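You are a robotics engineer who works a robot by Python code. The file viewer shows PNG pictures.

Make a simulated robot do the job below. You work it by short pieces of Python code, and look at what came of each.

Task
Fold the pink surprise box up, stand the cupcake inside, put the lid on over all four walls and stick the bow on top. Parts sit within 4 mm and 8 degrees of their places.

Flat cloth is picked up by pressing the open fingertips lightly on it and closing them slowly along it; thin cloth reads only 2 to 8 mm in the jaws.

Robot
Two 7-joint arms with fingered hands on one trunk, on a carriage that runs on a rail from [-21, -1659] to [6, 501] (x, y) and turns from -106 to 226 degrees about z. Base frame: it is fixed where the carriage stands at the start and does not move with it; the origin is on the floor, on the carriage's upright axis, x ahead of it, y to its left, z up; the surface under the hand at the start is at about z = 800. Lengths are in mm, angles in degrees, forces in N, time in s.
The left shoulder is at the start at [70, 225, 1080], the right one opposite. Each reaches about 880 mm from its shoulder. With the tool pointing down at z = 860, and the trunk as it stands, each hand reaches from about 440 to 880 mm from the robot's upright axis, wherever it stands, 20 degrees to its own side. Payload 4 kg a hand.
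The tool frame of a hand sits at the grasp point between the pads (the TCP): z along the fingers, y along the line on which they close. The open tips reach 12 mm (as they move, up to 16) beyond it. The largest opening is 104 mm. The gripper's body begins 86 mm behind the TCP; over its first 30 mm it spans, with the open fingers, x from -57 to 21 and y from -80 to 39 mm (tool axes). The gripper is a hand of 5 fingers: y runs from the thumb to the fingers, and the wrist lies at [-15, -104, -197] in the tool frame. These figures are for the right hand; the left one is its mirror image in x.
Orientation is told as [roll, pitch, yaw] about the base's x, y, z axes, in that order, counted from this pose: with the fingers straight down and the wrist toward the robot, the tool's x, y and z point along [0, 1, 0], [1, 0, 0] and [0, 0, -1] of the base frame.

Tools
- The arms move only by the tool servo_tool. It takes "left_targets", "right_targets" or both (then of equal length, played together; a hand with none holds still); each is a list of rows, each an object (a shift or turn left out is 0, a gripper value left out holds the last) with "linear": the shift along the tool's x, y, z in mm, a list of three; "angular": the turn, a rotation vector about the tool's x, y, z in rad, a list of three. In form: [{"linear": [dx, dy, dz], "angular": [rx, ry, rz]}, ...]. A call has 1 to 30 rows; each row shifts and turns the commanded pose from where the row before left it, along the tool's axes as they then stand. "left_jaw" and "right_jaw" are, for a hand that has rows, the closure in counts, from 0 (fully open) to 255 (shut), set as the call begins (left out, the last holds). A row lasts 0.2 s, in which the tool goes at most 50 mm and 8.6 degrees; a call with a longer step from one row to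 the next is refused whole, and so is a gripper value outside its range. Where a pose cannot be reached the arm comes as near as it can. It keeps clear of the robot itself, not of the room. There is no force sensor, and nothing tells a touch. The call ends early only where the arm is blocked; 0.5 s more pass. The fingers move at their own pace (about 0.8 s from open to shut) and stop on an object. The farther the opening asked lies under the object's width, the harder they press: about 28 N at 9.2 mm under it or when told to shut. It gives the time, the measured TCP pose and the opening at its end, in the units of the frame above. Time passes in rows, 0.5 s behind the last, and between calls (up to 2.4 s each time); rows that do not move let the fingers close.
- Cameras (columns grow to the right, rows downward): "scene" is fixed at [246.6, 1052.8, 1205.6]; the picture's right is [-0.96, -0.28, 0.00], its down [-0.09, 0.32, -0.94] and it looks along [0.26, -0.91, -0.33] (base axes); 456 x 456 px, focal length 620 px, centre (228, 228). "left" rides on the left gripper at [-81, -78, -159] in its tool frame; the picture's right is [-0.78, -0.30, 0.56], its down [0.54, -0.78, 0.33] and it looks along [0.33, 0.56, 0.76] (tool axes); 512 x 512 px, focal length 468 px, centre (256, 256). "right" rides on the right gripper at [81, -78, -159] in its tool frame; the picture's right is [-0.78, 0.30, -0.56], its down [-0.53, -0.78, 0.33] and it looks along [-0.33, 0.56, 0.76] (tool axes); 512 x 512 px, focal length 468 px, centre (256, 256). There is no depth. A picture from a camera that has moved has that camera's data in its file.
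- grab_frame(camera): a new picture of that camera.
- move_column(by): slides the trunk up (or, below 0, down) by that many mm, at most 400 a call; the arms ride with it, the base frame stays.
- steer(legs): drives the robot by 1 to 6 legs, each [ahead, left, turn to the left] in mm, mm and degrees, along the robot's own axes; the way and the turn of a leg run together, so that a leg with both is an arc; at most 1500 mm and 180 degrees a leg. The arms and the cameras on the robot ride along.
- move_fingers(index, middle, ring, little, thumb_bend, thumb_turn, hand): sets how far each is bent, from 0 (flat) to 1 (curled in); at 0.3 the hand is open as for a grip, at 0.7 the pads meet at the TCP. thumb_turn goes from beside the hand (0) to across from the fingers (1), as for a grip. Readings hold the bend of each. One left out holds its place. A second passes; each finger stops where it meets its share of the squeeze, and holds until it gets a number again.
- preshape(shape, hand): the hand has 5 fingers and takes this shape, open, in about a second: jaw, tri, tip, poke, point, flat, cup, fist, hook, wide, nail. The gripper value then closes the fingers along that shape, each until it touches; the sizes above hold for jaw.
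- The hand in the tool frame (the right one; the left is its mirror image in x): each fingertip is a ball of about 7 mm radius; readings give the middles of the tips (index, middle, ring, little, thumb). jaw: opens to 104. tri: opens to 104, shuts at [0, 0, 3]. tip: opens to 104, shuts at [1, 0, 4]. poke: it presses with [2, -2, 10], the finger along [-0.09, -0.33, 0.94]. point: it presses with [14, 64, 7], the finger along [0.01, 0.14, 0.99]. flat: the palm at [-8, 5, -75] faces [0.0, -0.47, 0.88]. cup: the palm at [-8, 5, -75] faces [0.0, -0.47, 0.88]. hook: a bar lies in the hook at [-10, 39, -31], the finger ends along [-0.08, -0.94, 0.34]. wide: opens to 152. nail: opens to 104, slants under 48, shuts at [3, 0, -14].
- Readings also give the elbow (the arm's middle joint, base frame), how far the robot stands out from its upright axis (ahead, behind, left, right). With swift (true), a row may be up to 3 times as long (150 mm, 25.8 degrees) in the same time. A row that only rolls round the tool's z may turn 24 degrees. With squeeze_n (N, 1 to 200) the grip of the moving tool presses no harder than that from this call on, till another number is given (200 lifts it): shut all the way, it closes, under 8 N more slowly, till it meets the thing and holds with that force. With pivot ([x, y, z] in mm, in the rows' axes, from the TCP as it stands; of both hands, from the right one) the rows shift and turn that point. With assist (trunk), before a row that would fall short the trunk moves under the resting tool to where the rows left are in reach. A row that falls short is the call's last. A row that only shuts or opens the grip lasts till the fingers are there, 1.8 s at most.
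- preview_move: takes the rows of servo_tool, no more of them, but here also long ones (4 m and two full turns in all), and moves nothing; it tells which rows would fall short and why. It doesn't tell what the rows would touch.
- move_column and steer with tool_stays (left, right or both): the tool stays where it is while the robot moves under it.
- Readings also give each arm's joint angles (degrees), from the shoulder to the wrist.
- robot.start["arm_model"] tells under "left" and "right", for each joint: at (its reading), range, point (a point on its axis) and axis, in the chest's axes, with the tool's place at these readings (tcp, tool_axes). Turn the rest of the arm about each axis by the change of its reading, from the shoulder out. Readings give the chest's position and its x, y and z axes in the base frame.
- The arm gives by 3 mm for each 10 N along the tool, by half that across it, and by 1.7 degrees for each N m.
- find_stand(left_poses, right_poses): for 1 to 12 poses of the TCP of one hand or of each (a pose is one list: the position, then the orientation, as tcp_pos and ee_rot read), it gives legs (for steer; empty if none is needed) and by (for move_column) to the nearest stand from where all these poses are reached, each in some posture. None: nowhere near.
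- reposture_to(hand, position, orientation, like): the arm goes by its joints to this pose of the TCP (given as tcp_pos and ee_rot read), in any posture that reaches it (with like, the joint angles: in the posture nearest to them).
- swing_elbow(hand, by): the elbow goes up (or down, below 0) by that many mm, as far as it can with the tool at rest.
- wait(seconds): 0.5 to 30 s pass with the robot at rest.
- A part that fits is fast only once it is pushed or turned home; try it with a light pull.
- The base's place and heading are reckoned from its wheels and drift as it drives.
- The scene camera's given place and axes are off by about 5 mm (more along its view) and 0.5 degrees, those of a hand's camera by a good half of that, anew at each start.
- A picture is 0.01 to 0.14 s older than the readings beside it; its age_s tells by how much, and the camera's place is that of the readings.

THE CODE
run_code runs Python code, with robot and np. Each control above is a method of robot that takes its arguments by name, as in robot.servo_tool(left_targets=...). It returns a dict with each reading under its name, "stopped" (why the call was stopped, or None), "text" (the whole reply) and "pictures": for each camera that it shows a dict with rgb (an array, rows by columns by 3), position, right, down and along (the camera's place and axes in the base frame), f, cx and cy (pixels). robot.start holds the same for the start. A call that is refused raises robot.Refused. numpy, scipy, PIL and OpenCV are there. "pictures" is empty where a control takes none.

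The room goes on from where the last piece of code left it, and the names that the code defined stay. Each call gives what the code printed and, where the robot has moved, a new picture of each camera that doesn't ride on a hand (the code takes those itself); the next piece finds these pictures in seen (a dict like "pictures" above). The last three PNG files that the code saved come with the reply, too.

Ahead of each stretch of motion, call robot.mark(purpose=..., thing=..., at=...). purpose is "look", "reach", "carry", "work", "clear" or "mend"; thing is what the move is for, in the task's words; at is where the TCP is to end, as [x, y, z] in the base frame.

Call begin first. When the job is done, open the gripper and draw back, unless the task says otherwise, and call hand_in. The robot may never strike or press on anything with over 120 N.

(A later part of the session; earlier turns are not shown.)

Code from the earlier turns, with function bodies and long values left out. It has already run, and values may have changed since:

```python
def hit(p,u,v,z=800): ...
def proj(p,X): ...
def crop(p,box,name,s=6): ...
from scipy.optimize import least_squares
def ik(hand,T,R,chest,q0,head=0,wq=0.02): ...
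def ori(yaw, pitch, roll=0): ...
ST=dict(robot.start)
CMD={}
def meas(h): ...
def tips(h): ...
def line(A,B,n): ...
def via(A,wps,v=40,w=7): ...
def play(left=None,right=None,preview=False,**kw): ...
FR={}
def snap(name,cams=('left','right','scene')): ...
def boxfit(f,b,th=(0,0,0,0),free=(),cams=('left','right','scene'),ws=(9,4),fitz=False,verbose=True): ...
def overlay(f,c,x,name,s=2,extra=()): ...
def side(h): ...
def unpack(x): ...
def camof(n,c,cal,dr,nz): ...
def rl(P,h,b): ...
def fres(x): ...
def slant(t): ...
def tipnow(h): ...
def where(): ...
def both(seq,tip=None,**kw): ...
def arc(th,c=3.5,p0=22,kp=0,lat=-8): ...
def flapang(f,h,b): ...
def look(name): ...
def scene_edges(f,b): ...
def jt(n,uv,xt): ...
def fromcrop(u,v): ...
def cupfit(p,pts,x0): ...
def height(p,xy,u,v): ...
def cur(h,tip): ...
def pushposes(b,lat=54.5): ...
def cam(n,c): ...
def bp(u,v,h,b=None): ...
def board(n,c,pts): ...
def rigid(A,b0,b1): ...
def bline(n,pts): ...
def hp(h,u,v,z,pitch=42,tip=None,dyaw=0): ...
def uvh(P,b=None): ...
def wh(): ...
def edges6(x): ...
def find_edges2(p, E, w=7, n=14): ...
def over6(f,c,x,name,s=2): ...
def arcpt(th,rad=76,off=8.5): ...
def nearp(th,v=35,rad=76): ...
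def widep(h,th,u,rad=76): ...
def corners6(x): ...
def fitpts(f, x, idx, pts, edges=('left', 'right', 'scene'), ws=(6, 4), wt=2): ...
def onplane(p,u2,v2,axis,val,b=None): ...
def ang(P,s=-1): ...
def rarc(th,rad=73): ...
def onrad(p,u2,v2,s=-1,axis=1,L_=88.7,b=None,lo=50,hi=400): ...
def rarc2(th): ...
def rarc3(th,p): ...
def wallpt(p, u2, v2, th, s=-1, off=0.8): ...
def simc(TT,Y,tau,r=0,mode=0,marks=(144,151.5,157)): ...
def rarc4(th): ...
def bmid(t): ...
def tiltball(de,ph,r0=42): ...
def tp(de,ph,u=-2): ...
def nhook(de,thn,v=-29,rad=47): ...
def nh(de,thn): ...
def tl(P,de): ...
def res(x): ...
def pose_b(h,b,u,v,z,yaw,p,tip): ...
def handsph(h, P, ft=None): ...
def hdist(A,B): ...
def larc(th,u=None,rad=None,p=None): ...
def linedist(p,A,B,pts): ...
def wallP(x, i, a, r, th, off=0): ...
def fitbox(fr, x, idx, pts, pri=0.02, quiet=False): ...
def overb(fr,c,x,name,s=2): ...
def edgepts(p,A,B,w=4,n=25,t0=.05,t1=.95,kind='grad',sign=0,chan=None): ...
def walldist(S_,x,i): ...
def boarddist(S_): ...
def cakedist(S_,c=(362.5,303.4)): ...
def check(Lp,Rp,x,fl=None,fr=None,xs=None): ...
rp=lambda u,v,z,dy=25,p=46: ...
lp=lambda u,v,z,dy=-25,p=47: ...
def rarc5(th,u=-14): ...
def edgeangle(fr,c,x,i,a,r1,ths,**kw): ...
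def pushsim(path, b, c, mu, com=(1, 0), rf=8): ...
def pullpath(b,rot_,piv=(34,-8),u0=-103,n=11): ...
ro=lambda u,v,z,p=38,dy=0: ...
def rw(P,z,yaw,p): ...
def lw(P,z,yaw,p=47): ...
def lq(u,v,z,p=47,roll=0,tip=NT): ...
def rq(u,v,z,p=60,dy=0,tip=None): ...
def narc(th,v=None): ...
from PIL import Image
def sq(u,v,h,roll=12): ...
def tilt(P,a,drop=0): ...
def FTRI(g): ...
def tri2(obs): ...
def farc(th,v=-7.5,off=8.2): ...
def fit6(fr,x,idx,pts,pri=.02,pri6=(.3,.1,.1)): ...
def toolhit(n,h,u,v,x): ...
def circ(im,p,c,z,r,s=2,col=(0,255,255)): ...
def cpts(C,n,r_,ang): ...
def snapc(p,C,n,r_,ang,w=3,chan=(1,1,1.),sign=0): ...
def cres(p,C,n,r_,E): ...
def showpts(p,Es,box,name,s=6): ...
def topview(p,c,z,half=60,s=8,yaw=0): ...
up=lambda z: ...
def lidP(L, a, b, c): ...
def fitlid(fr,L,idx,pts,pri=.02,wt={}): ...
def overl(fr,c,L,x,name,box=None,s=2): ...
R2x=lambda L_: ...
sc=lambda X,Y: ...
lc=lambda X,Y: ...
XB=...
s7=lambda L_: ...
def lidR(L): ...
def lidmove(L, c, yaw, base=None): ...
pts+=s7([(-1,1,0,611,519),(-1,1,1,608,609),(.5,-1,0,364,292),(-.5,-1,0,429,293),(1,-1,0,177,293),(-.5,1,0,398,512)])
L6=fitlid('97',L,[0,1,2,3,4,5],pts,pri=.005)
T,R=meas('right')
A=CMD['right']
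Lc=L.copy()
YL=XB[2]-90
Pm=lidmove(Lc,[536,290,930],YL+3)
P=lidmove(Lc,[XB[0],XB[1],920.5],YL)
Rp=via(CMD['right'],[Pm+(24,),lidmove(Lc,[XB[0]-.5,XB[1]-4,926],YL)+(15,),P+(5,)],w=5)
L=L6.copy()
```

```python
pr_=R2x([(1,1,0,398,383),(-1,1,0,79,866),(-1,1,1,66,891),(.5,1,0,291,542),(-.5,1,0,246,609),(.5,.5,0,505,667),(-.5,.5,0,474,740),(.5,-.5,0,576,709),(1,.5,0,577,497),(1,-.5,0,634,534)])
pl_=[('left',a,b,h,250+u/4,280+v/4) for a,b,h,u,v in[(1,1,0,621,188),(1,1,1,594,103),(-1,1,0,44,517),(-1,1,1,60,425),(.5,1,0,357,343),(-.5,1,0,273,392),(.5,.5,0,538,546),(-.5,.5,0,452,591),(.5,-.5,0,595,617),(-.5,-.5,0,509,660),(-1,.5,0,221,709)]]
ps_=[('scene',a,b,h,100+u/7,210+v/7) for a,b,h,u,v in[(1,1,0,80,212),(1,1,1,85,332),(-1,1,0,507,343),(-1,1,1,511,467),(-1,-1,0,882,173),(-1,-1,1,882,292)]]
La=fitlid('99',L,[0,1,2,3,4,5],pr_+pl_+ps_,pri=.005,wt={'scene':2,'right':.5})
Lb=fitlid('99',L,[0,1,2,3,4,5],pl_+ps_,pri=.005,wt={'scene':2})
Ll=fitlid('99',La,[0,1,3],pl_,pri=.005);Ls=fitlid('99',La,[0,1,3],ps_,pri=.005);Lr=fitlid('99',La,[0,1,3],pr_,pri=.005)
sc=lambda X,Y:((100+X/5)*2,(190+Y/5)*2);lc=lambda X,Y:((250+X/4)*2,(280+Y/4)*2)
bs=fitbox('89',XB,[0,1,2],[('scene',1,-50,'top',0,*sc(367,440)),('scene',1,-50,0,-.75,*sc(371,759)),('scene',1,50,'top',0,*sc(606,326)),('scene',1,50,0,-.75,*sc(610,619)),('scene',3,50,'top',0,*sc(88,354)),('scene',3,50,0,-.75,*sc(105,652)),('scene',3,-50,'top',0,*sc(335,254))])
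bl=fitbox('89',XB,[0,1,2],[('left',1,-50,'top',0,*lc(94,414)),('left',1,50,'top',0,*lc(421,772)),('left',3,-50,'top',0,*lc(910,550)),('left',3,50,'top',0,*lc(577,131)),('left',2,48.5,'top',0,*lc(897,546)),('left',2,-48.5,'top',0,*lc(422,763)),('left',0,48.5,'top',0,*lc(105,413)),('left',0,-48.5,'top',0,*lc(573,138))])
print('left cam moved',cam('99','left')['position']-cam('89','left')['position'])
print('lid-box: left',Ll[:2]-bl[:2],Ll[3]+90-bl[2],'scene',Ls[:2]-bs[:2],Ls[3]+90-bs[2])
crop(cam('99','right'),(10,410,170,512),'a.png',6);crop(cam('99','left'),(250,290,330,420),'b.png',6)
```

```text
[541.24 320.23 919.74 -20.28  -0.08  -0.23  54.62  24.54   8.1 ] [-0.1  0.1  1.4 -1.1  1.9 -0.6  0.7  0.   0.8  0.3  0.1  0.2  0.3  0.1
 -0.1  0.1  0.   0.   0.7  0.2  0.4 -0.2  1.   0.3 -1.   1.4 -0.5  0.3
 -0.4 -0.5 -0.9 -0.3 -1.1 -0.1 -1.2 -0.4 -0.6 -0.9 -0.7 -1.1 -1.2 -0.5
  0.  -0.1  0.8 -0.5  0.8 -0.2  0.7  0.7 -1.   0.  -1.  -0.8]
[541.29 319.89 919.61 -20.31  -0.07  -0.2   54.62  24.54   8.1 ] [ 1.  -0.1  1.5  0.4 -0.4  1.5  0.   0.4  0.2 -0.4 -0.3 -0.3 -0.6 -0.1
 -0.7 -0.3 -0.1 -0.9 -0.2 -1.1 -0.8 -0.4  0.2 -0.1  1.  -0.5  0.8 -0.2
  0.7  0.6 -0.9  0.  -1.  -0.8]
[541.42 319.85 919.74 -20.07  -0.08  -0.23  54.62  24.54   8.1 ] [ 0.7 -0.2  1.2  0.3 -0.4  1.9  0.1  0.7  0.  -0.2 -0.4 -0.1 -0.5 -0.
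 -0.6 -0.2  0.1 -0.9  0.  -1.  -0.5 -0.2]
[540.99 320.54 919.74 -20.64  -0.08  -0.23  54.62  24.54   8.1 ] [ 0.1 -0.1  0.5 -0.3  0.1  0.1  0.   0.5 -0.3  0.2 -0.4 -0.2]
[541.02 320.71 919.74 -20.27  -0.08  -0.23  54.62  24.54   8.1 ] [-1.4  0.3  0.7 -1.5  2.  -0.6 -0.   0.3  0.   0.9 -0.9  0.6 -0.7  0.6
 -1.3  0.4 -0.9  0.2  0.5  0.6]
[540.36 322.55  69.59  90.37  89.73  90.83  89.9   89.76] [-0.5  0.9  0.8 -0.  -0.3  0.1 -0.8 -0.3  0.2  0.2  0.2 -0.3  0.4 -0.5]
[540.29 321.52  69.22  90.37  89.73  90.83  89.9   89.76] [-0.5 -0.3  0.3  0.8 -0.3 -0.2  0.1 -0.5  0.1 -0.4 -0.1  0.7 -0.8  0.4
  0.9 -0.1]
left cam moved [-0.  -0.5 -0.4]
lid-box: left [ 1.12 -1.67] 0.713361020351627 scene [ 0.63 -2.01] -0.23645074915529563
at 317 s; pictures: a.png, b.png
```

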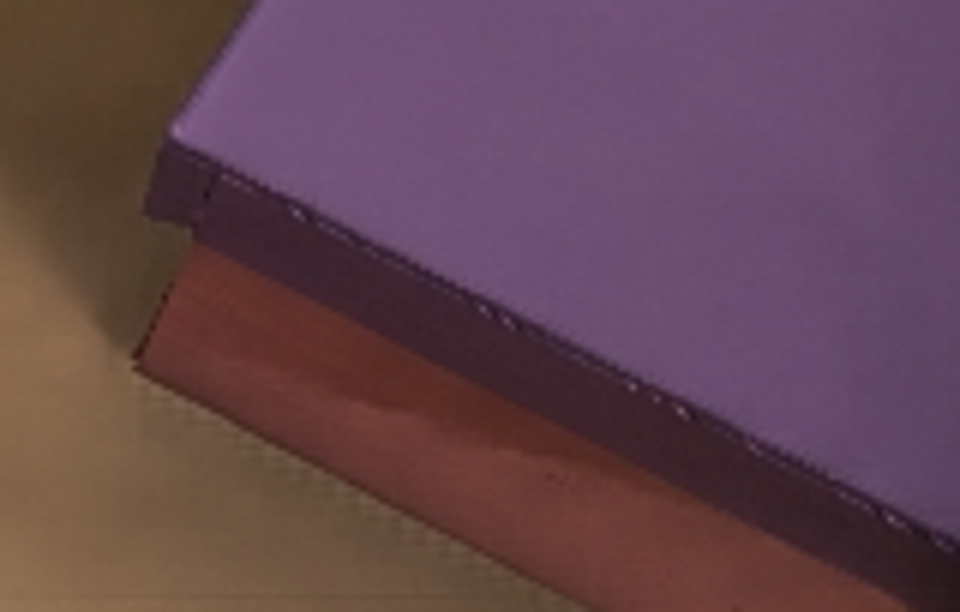

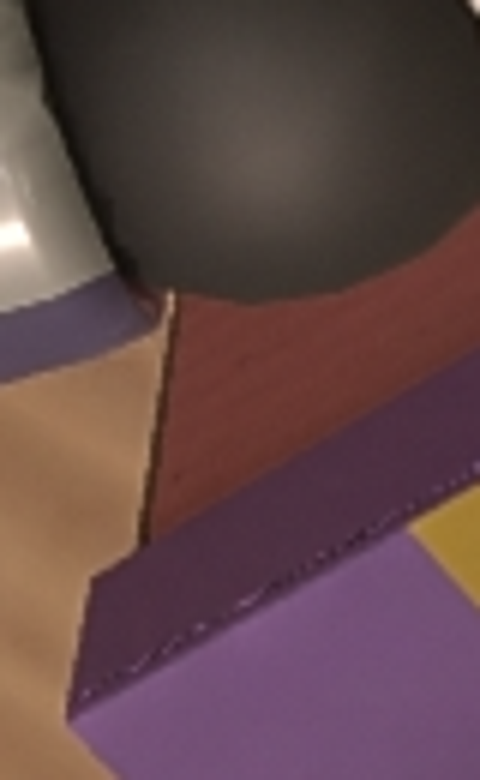

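```python
tgt=La[:3]+[-.85,1.6,-2.5]
Lq=La.copy();Lq[4:6]=0
P=lidmove(Lq,tgt,La[3]-.3)
robot.mark(purpose="carry",thing="lid",at=[float(v) for v in P[0]-[0,0,25]])
r=play(right=line(CMD['right'],P,2));print(meas('right')[0],CMD['right'][0],ST['right_ee_rot'])
snap('100');L=La.copy();L[:3]=tgt;L[3]-=.3
def lidsnap(fr,L,edges,w=3):
    # edge points of the lid found along its predicted edges
    out=[]
    for c,A,B,t0,t1,ch in edges:
        p=cam(fr,c);a,b=proj(p,lidP(L,*A)),proj(p,lidP(L,*B));d=(b-a)/np.linalg.norm(b-a);nr=np.array([-d[1],d[0]])
        for t,s in edgepts(p,lidP(L,*A),lidP(L,*B),w=w,n=10,t0=t0,t1=t1,chan=ch): out.append((c,A,B,a+(b-a)*t+s*nr))
    return out
def lidfit2(fr,L,idx,E,wt={'scene':2}):
    L=np.array(L,float);ps={c:cam(fr,c) for c in set(e[0] for e in E)}
    def pr(l):
        o=[]
        for c,A,B,q in E:
            a,b=proj(ps[c],lidP(l,*A)),proj(ps[c],lidP(l,*B));d=(b-a)/np.linalg.norm(b-a);o.append((d[0]*(q-a)[1]-d[1]*(q-a)[0])*wt.get(c,1))
        return np.array(o)
    def g(y):
        l=L.copy();l[idx]=y;return np.r_[pr(l),(y-L[idx])*.01]
    L[idx]=least_squares(g,L[idx],loss='soft_l1',f_scale=.5).x;print(np.round(L[:6],2),'rms',round(pr(L).std(),2));return L
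YB=(1,1,-2);BL=(-1,0,1)
EDG=[('left',(.5,1,0),(.5,-1,0),.05,.38,YB),('left',(-.5,1,0),(-.5,-1,0),.05,.38,YB),('left',(.5,1,0),(.5,-1,0),.62,.9,YB),('left',(-.5,1,0),(-.5,-1,0),.62,.9,YB),
('left',(1,.5,0),(-1,.5,0),.1,.38,YB),('left',(1,.5,0),(-1,.5,0),.62,.95,YB),('left',(1,-.5,0),(-1,-.5,0),.15,.38,YB),('left',(1,-.5,0),(-1,-.5,0),.62,.9,YB),
('scene',(1,1,1),(-1,1,1),.15,.9,(1,0,0)),('scene',(-1,1,1),(-1,-1,1),.1,.85,(1,0,0)),('scene',(1,1,0),(1,1,1),.2,.9,(1,1,1)),('scene',(-1,-1,0),(-1,-1,1),.2,.9,(1,1,0))]
L99=lidfit2('99',La,[0,1,2],lidsnap('99',La,EDG));L100=lidfit2('100',L,[0,1,2],lidsnap('100',L,EDG));print('moved',L100[:3]-L99[:3],cam('100','left')['position']-cam('99','left')['position'])
overl('100','scene',L,XB,'a.png',(100,210,240,345),7);overl('100','left',L,XB,'left.png',(250,280,512,512),4);crop(cam('100','right'),(10,410,170,512),'b.png',6)
```

```text
[547.4 328.8 910.7] [546.89 330.09 909.85] [10.4, -3.4, -16.3]
[541.29 319.87 919.87 -20.28  -0.08  -0.23] rms 1.46
[540.4  320.97 917.55 -20.58  -0.08  -0.23] rms 1.51
moved [-0.89  1.1  -2.31] [ 0.1 -0.  -0.1]
at 318 s; pictures: scene, a.png, left.png, b.png
```

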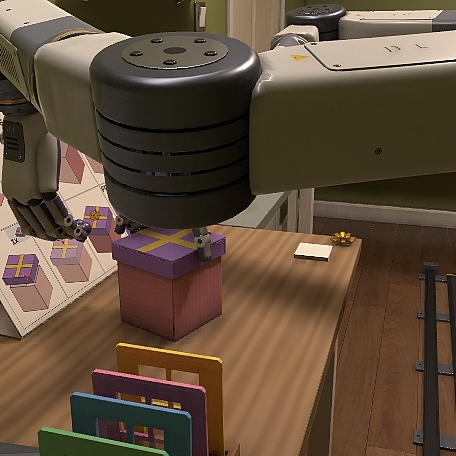

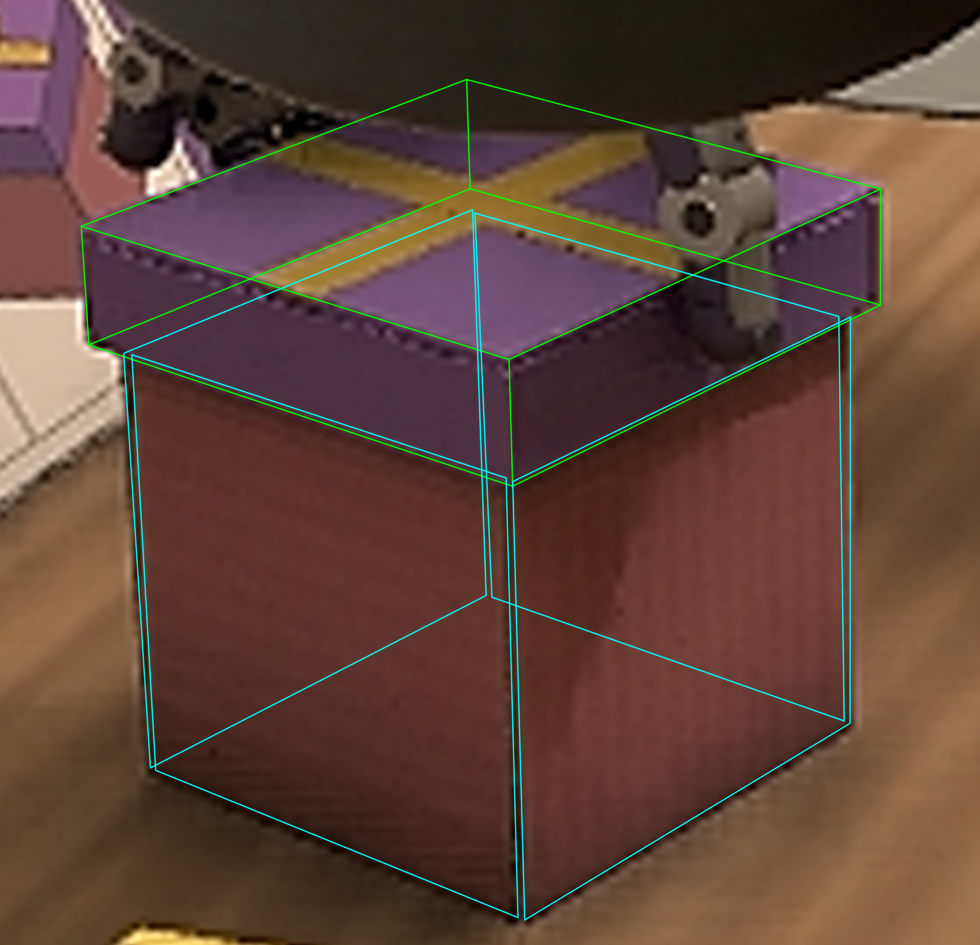

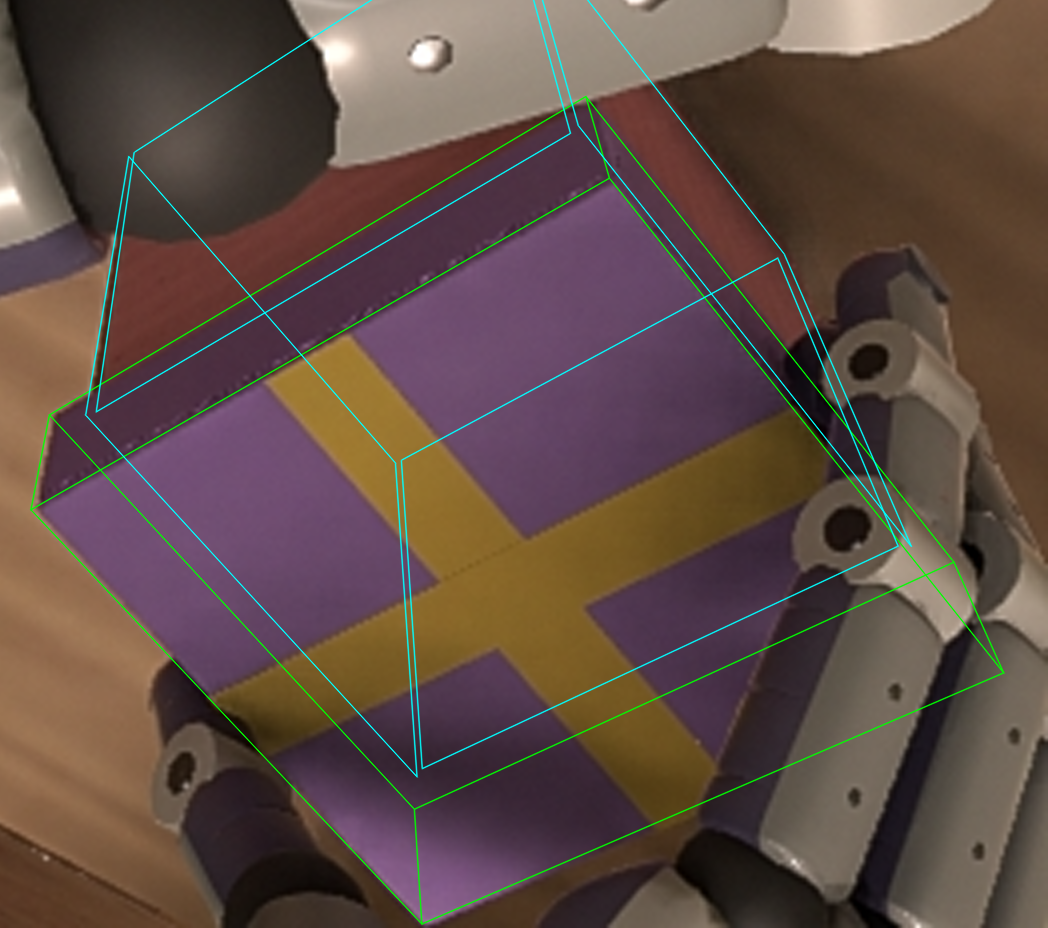

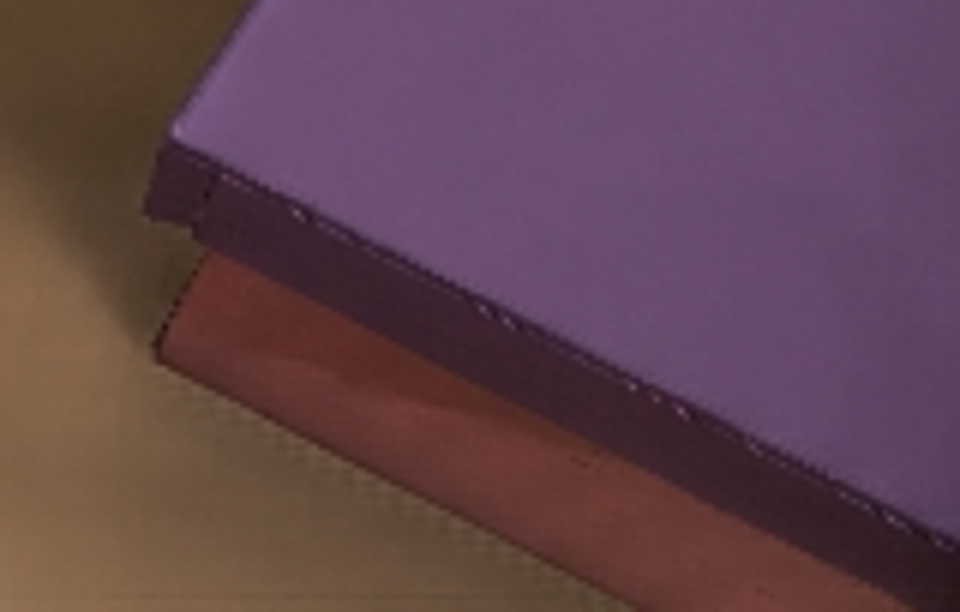

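```python
A=CMD['right']
r=play(right=[(A[0]+[0,.3,-z],A[1]) for z in(2,4.5,7,9)]);print(meas('right')[0],CMD['right'][0],ST['right_ee_rot'],ST['right_fingertips'])
snap('101');L=L100.copy();L[2]-=9;L[1]+=.3
L101=lidfit2('101',L,[0,1,2],lidsnap('101',L,EDG))
overl('101','scene',L,XB,'a.png',(100,210,240,345),7);overl('101','left',L,XB,'left.png',(250,280,512,512),4)
Image.fromarray(np.abs(np.asarray(FR['101']['right']['rgb'],float)*.5+np.asarray(FR['100']['right']['rgb'],float)*.5).astype(np.uint8)).resize((1024,1024),Image.BICUBIC).save('b.png')
```

```text
[548.3 329.3 902.2] [546.89 330.39 900.85] [10.4, -3.4, -16.3] [[6.2, 72.2, -6.3], [-10.9, 54.4, 2.9], [-27.2, 52.8, -1.1], [-42.3, 66.8, -26.4], [-1.2, -66.7, -1.4]]
[541.29 320.9  908.91 -20.58  -0.08  -0.23] rms 1.36
at 319 s; pictures: scene, a.png, left.png, b.png
```

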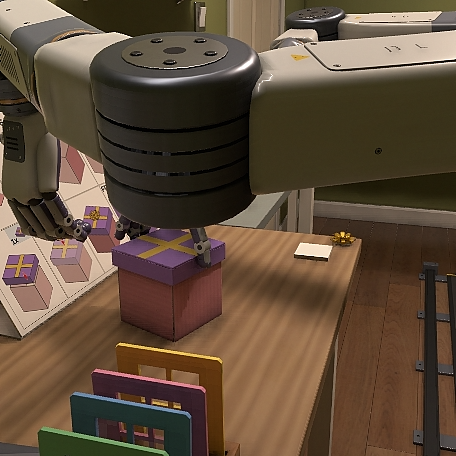

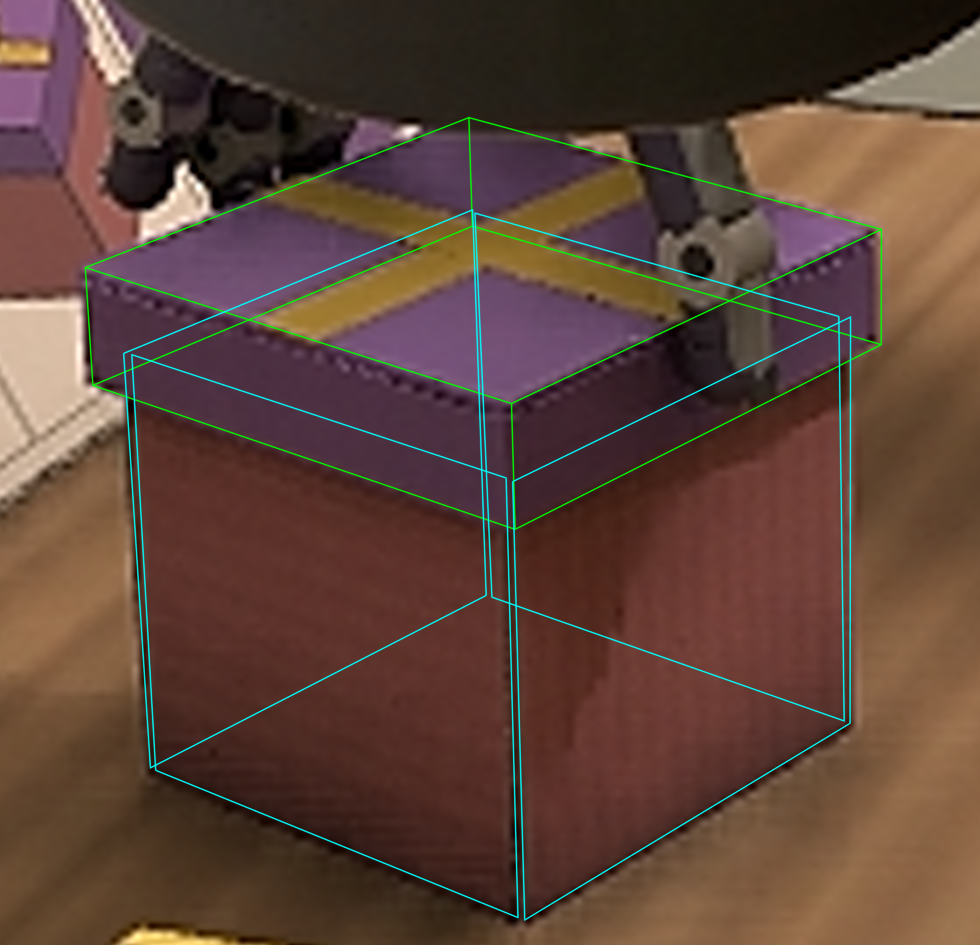

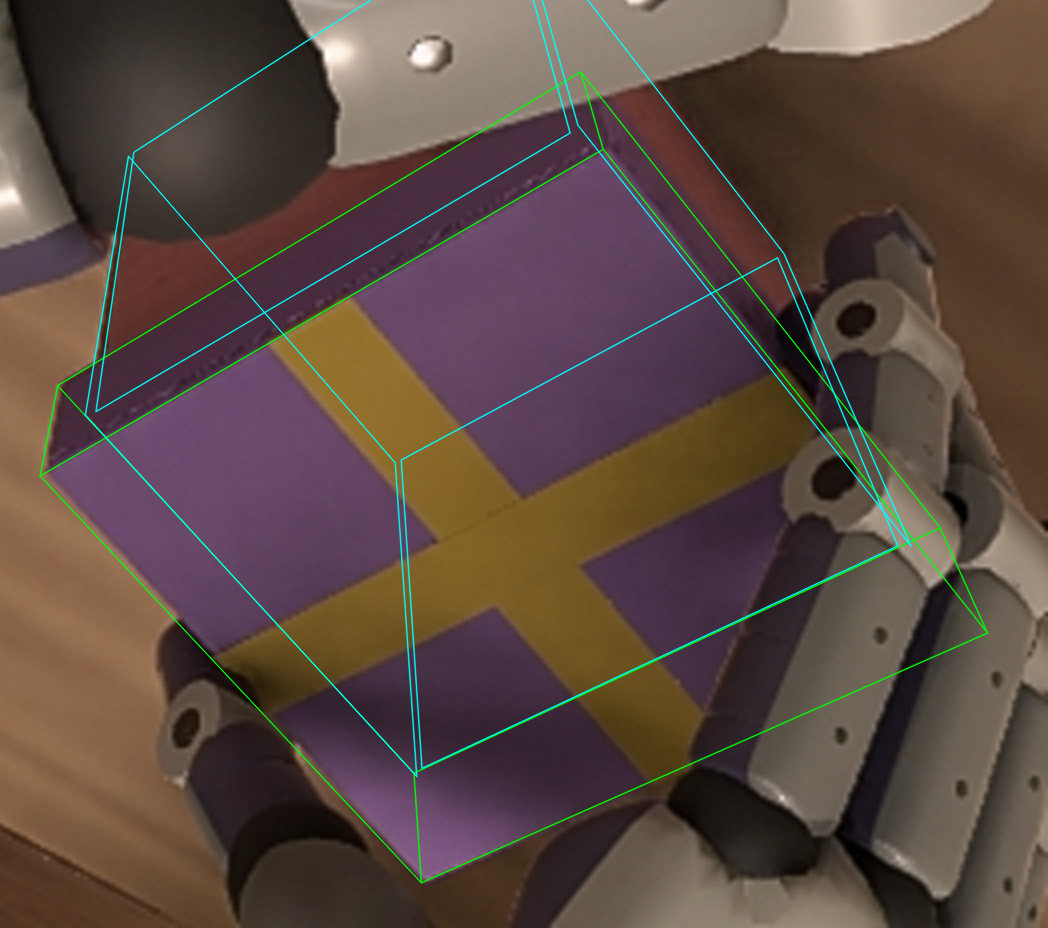

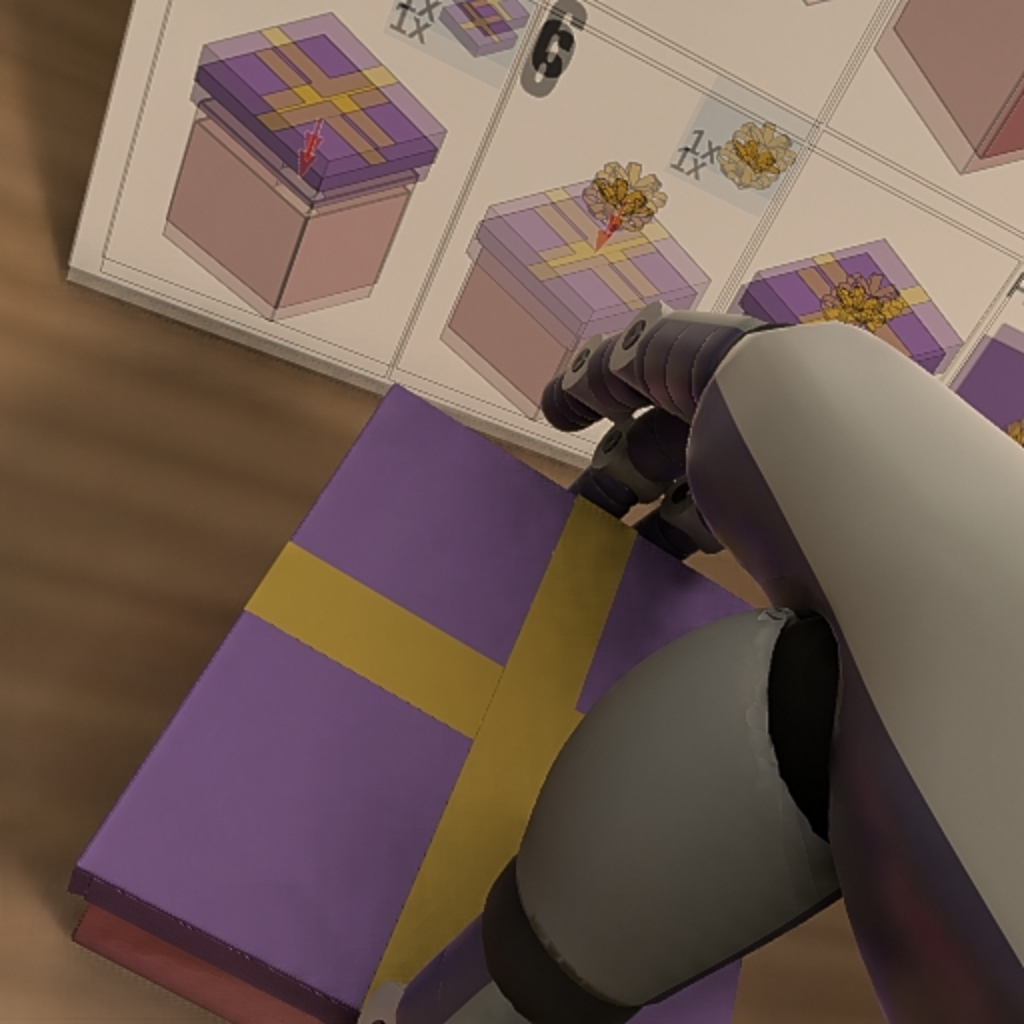

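```python
A=CMD['right']
robot.mark(purpose="work",thing="lid (press it home)",at=[float(v) for v in A[0]-[0,0,19]])
r=play(right=[(A[0]+[-.7,.3,-z],A[1]) for z in(4,8,12,15,17,19)]);print(meas('right')[0],CMD['right'][0],ST['right_ee_rot'],ST['right_fingertips'])
snap('102');L=L101.copy();L[2]=893;L[0]-=.7
L102=lidfit2('102',L,[0,1,2],lidsnap('102',L,EDG));L102=lidfit2('102',L102,[0,1,2,3,4,5],lidsnap('102',L102,EDG))
overl('102','scene',L102,XB,'a.png',(100,210,240,345),7);overl('102','left',L102,XB,'left.png',(250,280,512,512),4)
Image.fromarray(np.abs(np.asarray(FR['101']['right']['rgb'],float)*.5+np.asarray(FR['102']['right']['rgb'],float)*.5).astype(np.uint8)).resize((1024,1024),Image.BICUBIC).save('b.png')
```

```text
[547.2 329.2 884.5] [546.19 330.69 881.85] [10.5, -3.4, -16.4] [[6.2, 72.2, -6.3], [-10.9, 54.4, 2.9], [-27.2, 52.8, -1.1], [-42.3, 66.8, -26.4], [-1.2, -66.7, -1.4]]
[540.22 321.7  892.93 -20.58  -0.08  -0.23] rms 0.81
[540.29 321.8  893.11 -20.21  -1.19  -0.75] rms 0.86
at 321 s; pictures: scene, a.png, left.png, b.png
```

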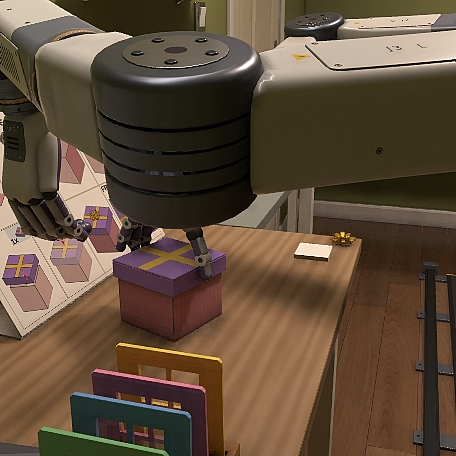

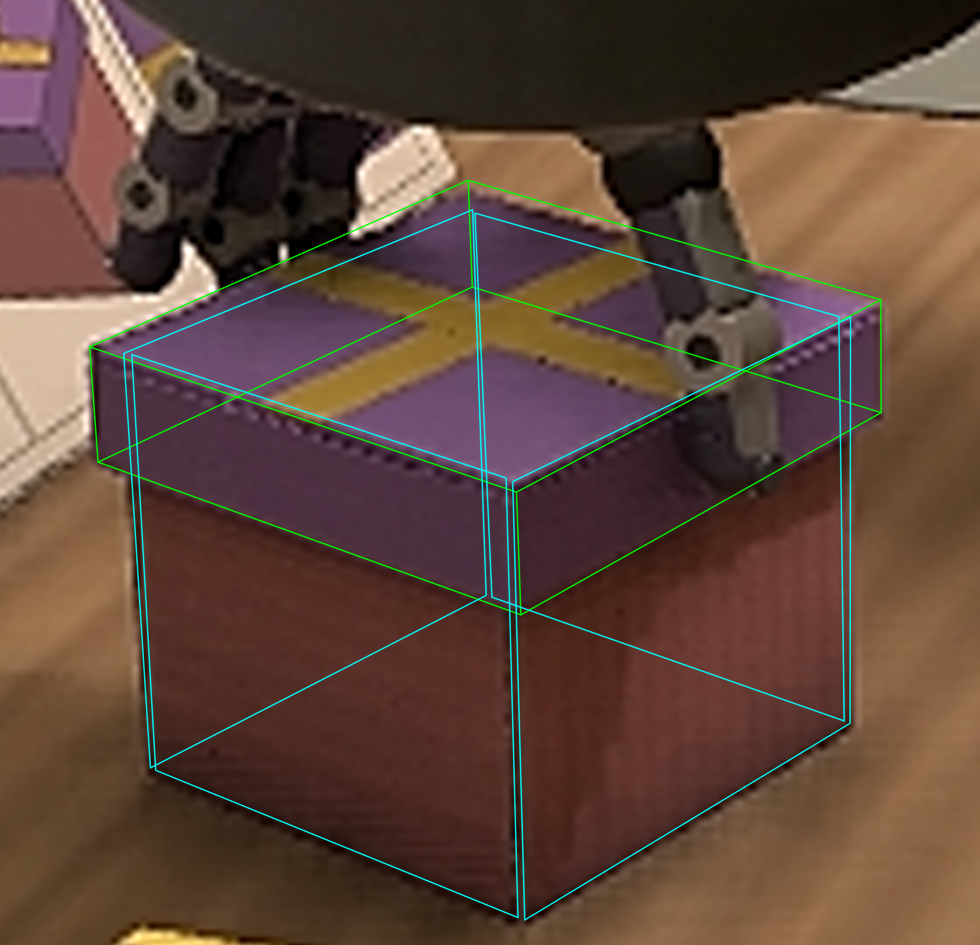

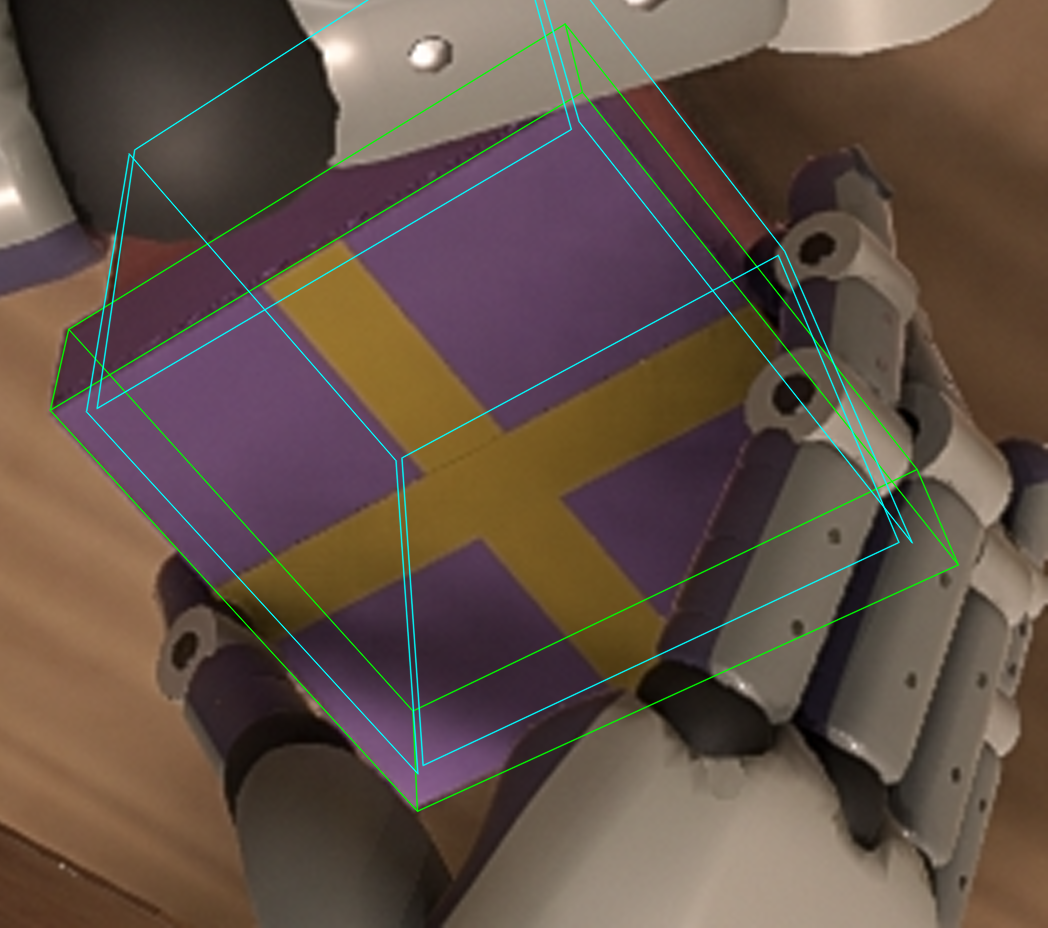

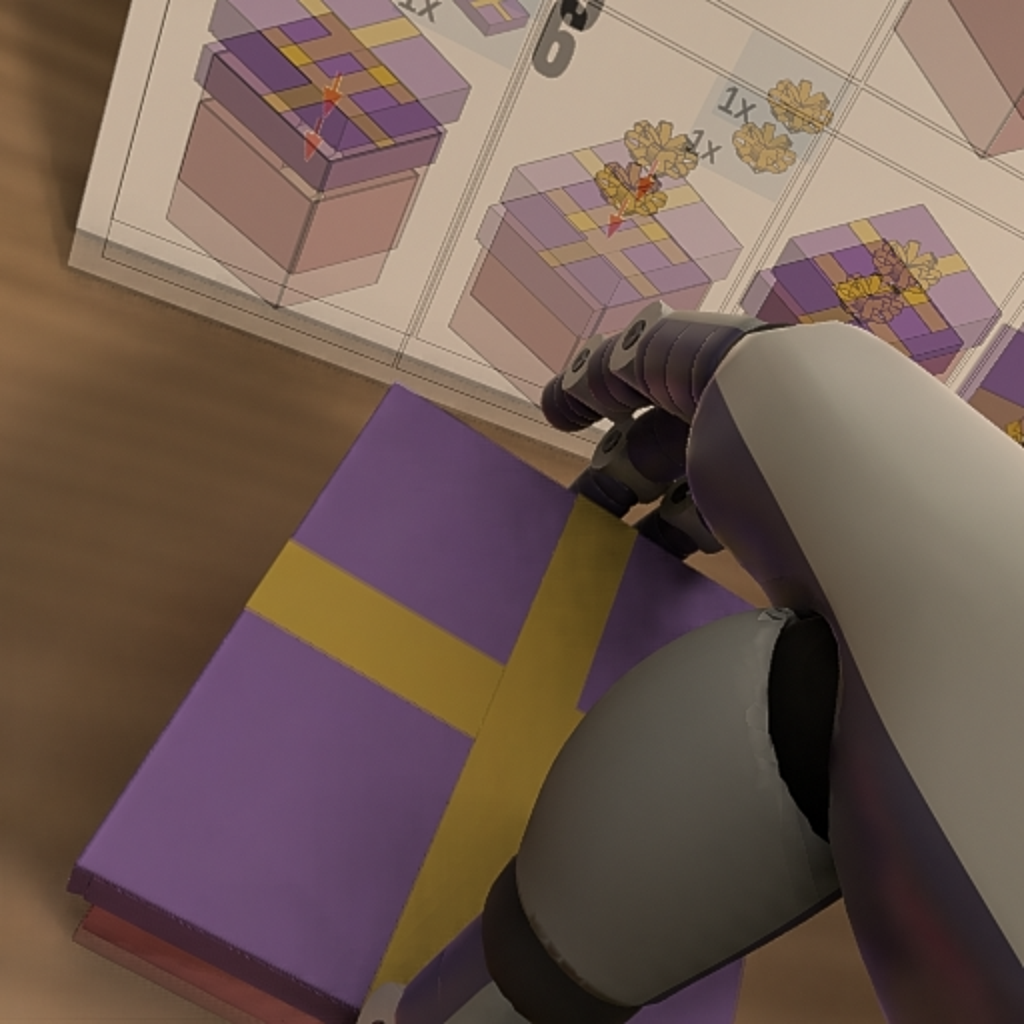

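```python
A=CMD['right']
r=play(right=[(A[0]+[0,0,-z],A[1]) for z in(1.5,3,3)]);print(meas('right')[0],CMD['right'][0],ST['right_ee_rot'],ST['right_fingertips'])
snap('103');L103=lidfit2('103',L102,[0,1,2],lidsnap('103',L102,EDG))
robot.mark(purpose="work",thing="lid (light pull to check the fit)",at=[float(v) for v in A[0]+[0,0,6.5]])
r=play(right=[(A[0]+[0,0,z],A[1]) for z in(0,2.5,4.5,6.5)]);print(meas('right')[0],CMD['right'][0],ST['right_ee_rot'],ST['right_fingertips'])
snap('104');L=L102.copy();L[2]+=3;L104=lidfit2('104',L,[0,1,2],lidsnap('104',L,EDG))
overl('103','scene',L102,XB,'a.png',(100,210,240,345),7);overl('104','scene',L102,XB,'b.png',(100,210,240,345),7)
```

```text
[546.7 329.7 883.3] [546.19 330.69 878.85] [10.4, -3.5, -16.3] [[6.2, 72.2, -6.3], [-10.9, 54.4, 2.9], [-27.2, 52.8, -1.1], [-42.3, 66.8, -26.4], [-0.8, -68.4, -1.4]]
[540.38 322.53 892.74 -20.21  -1.19  -0.75] rms 0.83
[547.1 328.9 887.9] [546.19 330.69 888.35] [10.4, -3.3, -16.4] [[6.2, 72.2, -6.3], [-10.9, 54.4, 2.9], [-27.2, 52.8, -1.1], [-42.3, 66.8, -26.4], [-1.0, -67.0, -2.0]]
[539.98 322.07 897.6  -20.21  -1.19  -0.75] rms 0.93
at 322 s; pictures: scene, a.png, b.png
```

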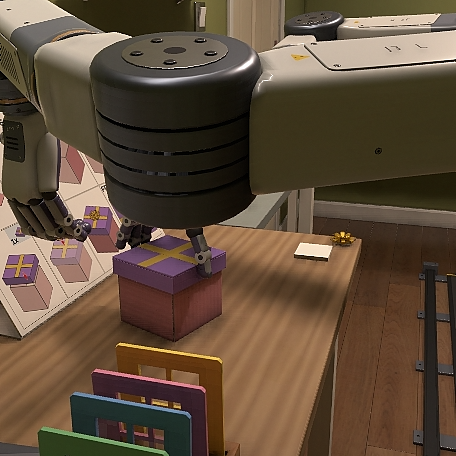

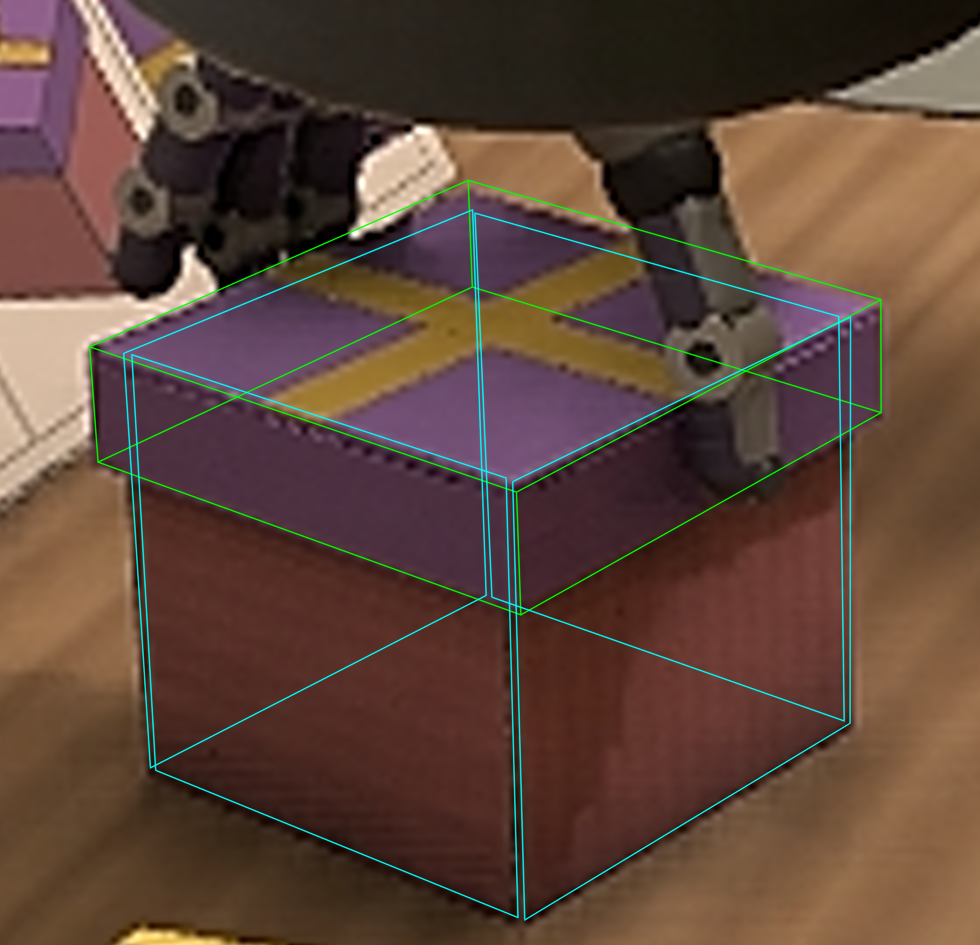

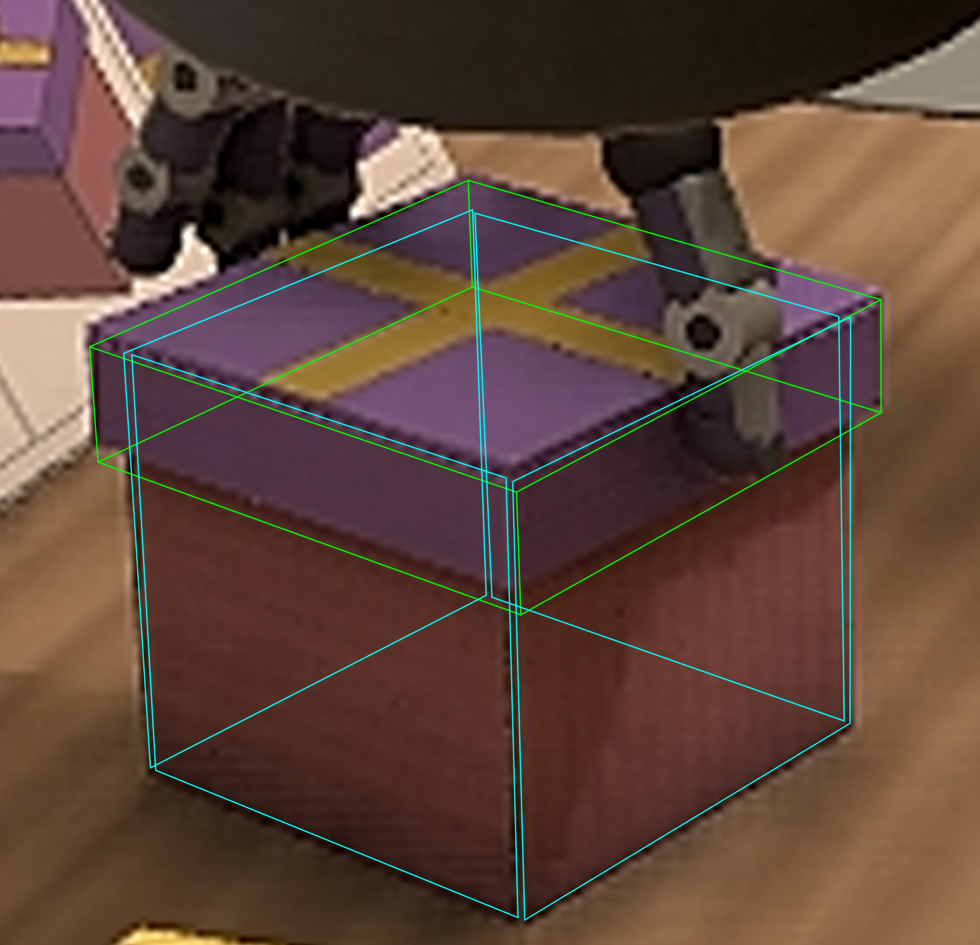

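```python
A=CMD['right']
robot.mark(purpose="work",thing="lid (press it home)",at=[float(v) for v in A[0]-[0,0,5.5]])
r=play(right=[(A[0]+[0,0,-z],A[1]) for z in(3,6,9,12,12,8,5.5)]);print(meas('right')[0],CMD['right'][0],ST['right_ee_rot'],ST['right_fingertips'])
snap('105');L105=lidfit2('105',L102,[0,1,2],lidsnap('105',L102,EDG))
BW=np.array([340,-45,810.]);vis=[]
for k,d in FR.items():
    for c in('left','right'):
        if c not in d: continue
        p=cam(k,c);dd=(BW-p['position'])@p['along']
        if dd>50:
            u,v=proj(p,BW)
            if 5<u<507 and 5<v<507: vis.append((k,c,round(u),round(v),round(dd)))
print(vis)
crop(cam('105','scene'),(320,220,366,258),'a.png',20)
```

```text
[545.1 330.  882.6] [546.19 330.69 882.85] [10.4, -3.3, -16.4] [[6.2, 72.2, -6.3], [-11.3, 55.6, 2.9], [-26.6, 52.2, -0.5], [-43.1, 67.3, -26.2], [-1.0, -67.0, -2.0]]
[538.8  321.52 893.6  -20.21  -1.19  -0.75] rms 0.97
[]
at 324 s; pictures: scene, a.png
```

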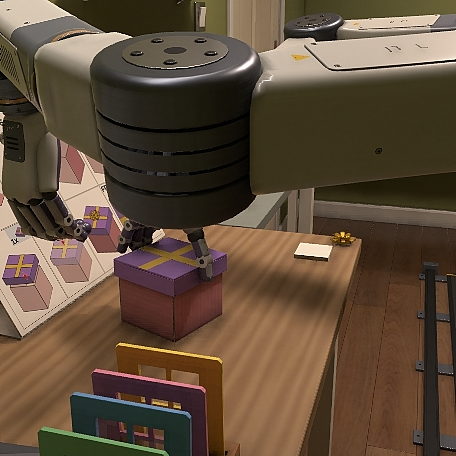

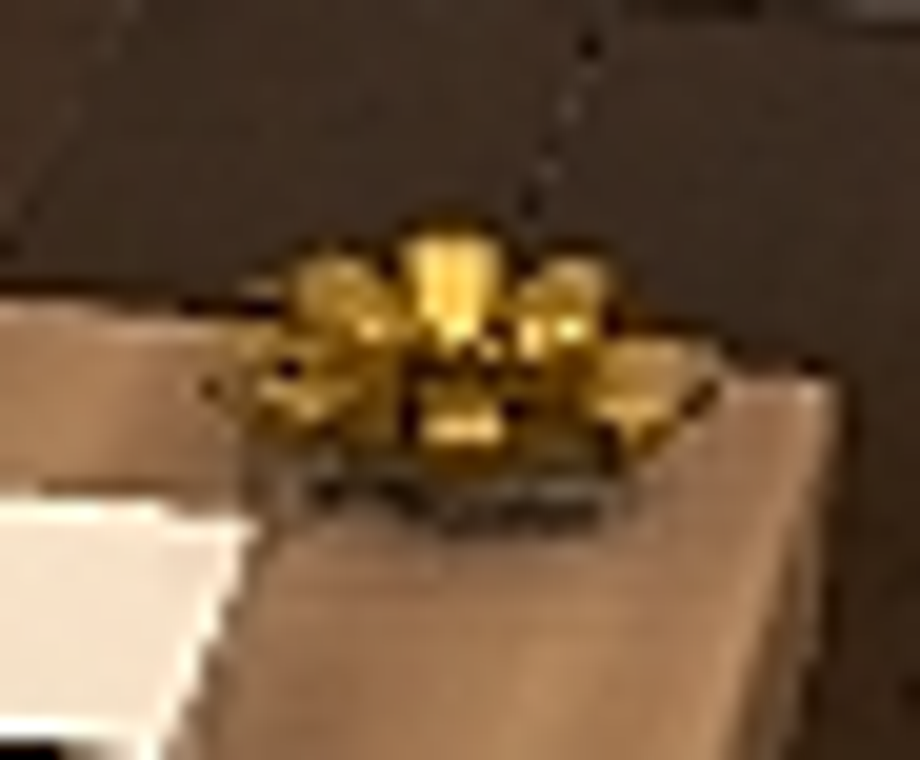

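```python
ps=cam('105','scene')
print(hit(ps,320+457/20,220+490/20,801),hit(ps,320+457/20,220+370/20,812),hit(ps,320+457/20,220+260/20,822))
q0=np.array(ST['right_joint angles']);ch=np.array(ST['chest position']);print(q0,ch)
for yw in(-60,-40,-20,0,20):
    for z in(810,870):
        q,e,el=ik('right',(340,-45,z),ori(yw,0),ch,q0);print(yw,z,np.round(q),round(e,1),np.round(el))
crop(cam('74','right'),(420,90,512,215),'a.png',8);crop(cam('99','right'),(335,55,410,115),'b.png',12)
```

```text
[339.1  -36.22 801.  ] [340.04 -38.52 812.  ] [340.91 -40.8  822.  ]
[  88.3   19.  -105.5  108.  -138.5   81.4  -61.8] [   3.8  324.  1165.5]
-60 810 [  79.   78. -119.  140. -152.   93.  -45.] 0.0 [ 158. -230. 1139.]
-60 870 [  92.   80. -117.  141. -135.   98.  -54.] 19.4 [ 152. -232. 1160.]
-40 810 [  87.   86. -129.  141. -161.   78.  -65.] 5.1 [ 112. -239. 1151.]
-40 870 [  88.   91. -112.  141. -140.   81.  -81.] 29.0 [  89. -241. 1158.]
-20 810 [ 106.   99. -144.  141. -161.   60.  -94.] 6.1 [  36. -238. 1138.]
-20 870 [  83.  102. -108.  141. -140.   58. -106.] 24.0 [  22. -238. 1166.]
0 810 [  75.  101. -116.  138. -161.   40. -110.] 0.0 [  24. -238. 1170.]
0 870 [  75.  108. -102.  141. -138.   42. -127.] 8.0 [  -8. -231. 1184.]
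20 810 [  61.  103. -101.  132. -141.   23. -143.] 0.0 [  24. -237. 1189.]
20 870 [  71.  109.  -98.  137. -118.   32. -161.] 0.1 [ -16. -228. 1194.]
at 324 s; pictures: a.png, b.png
```

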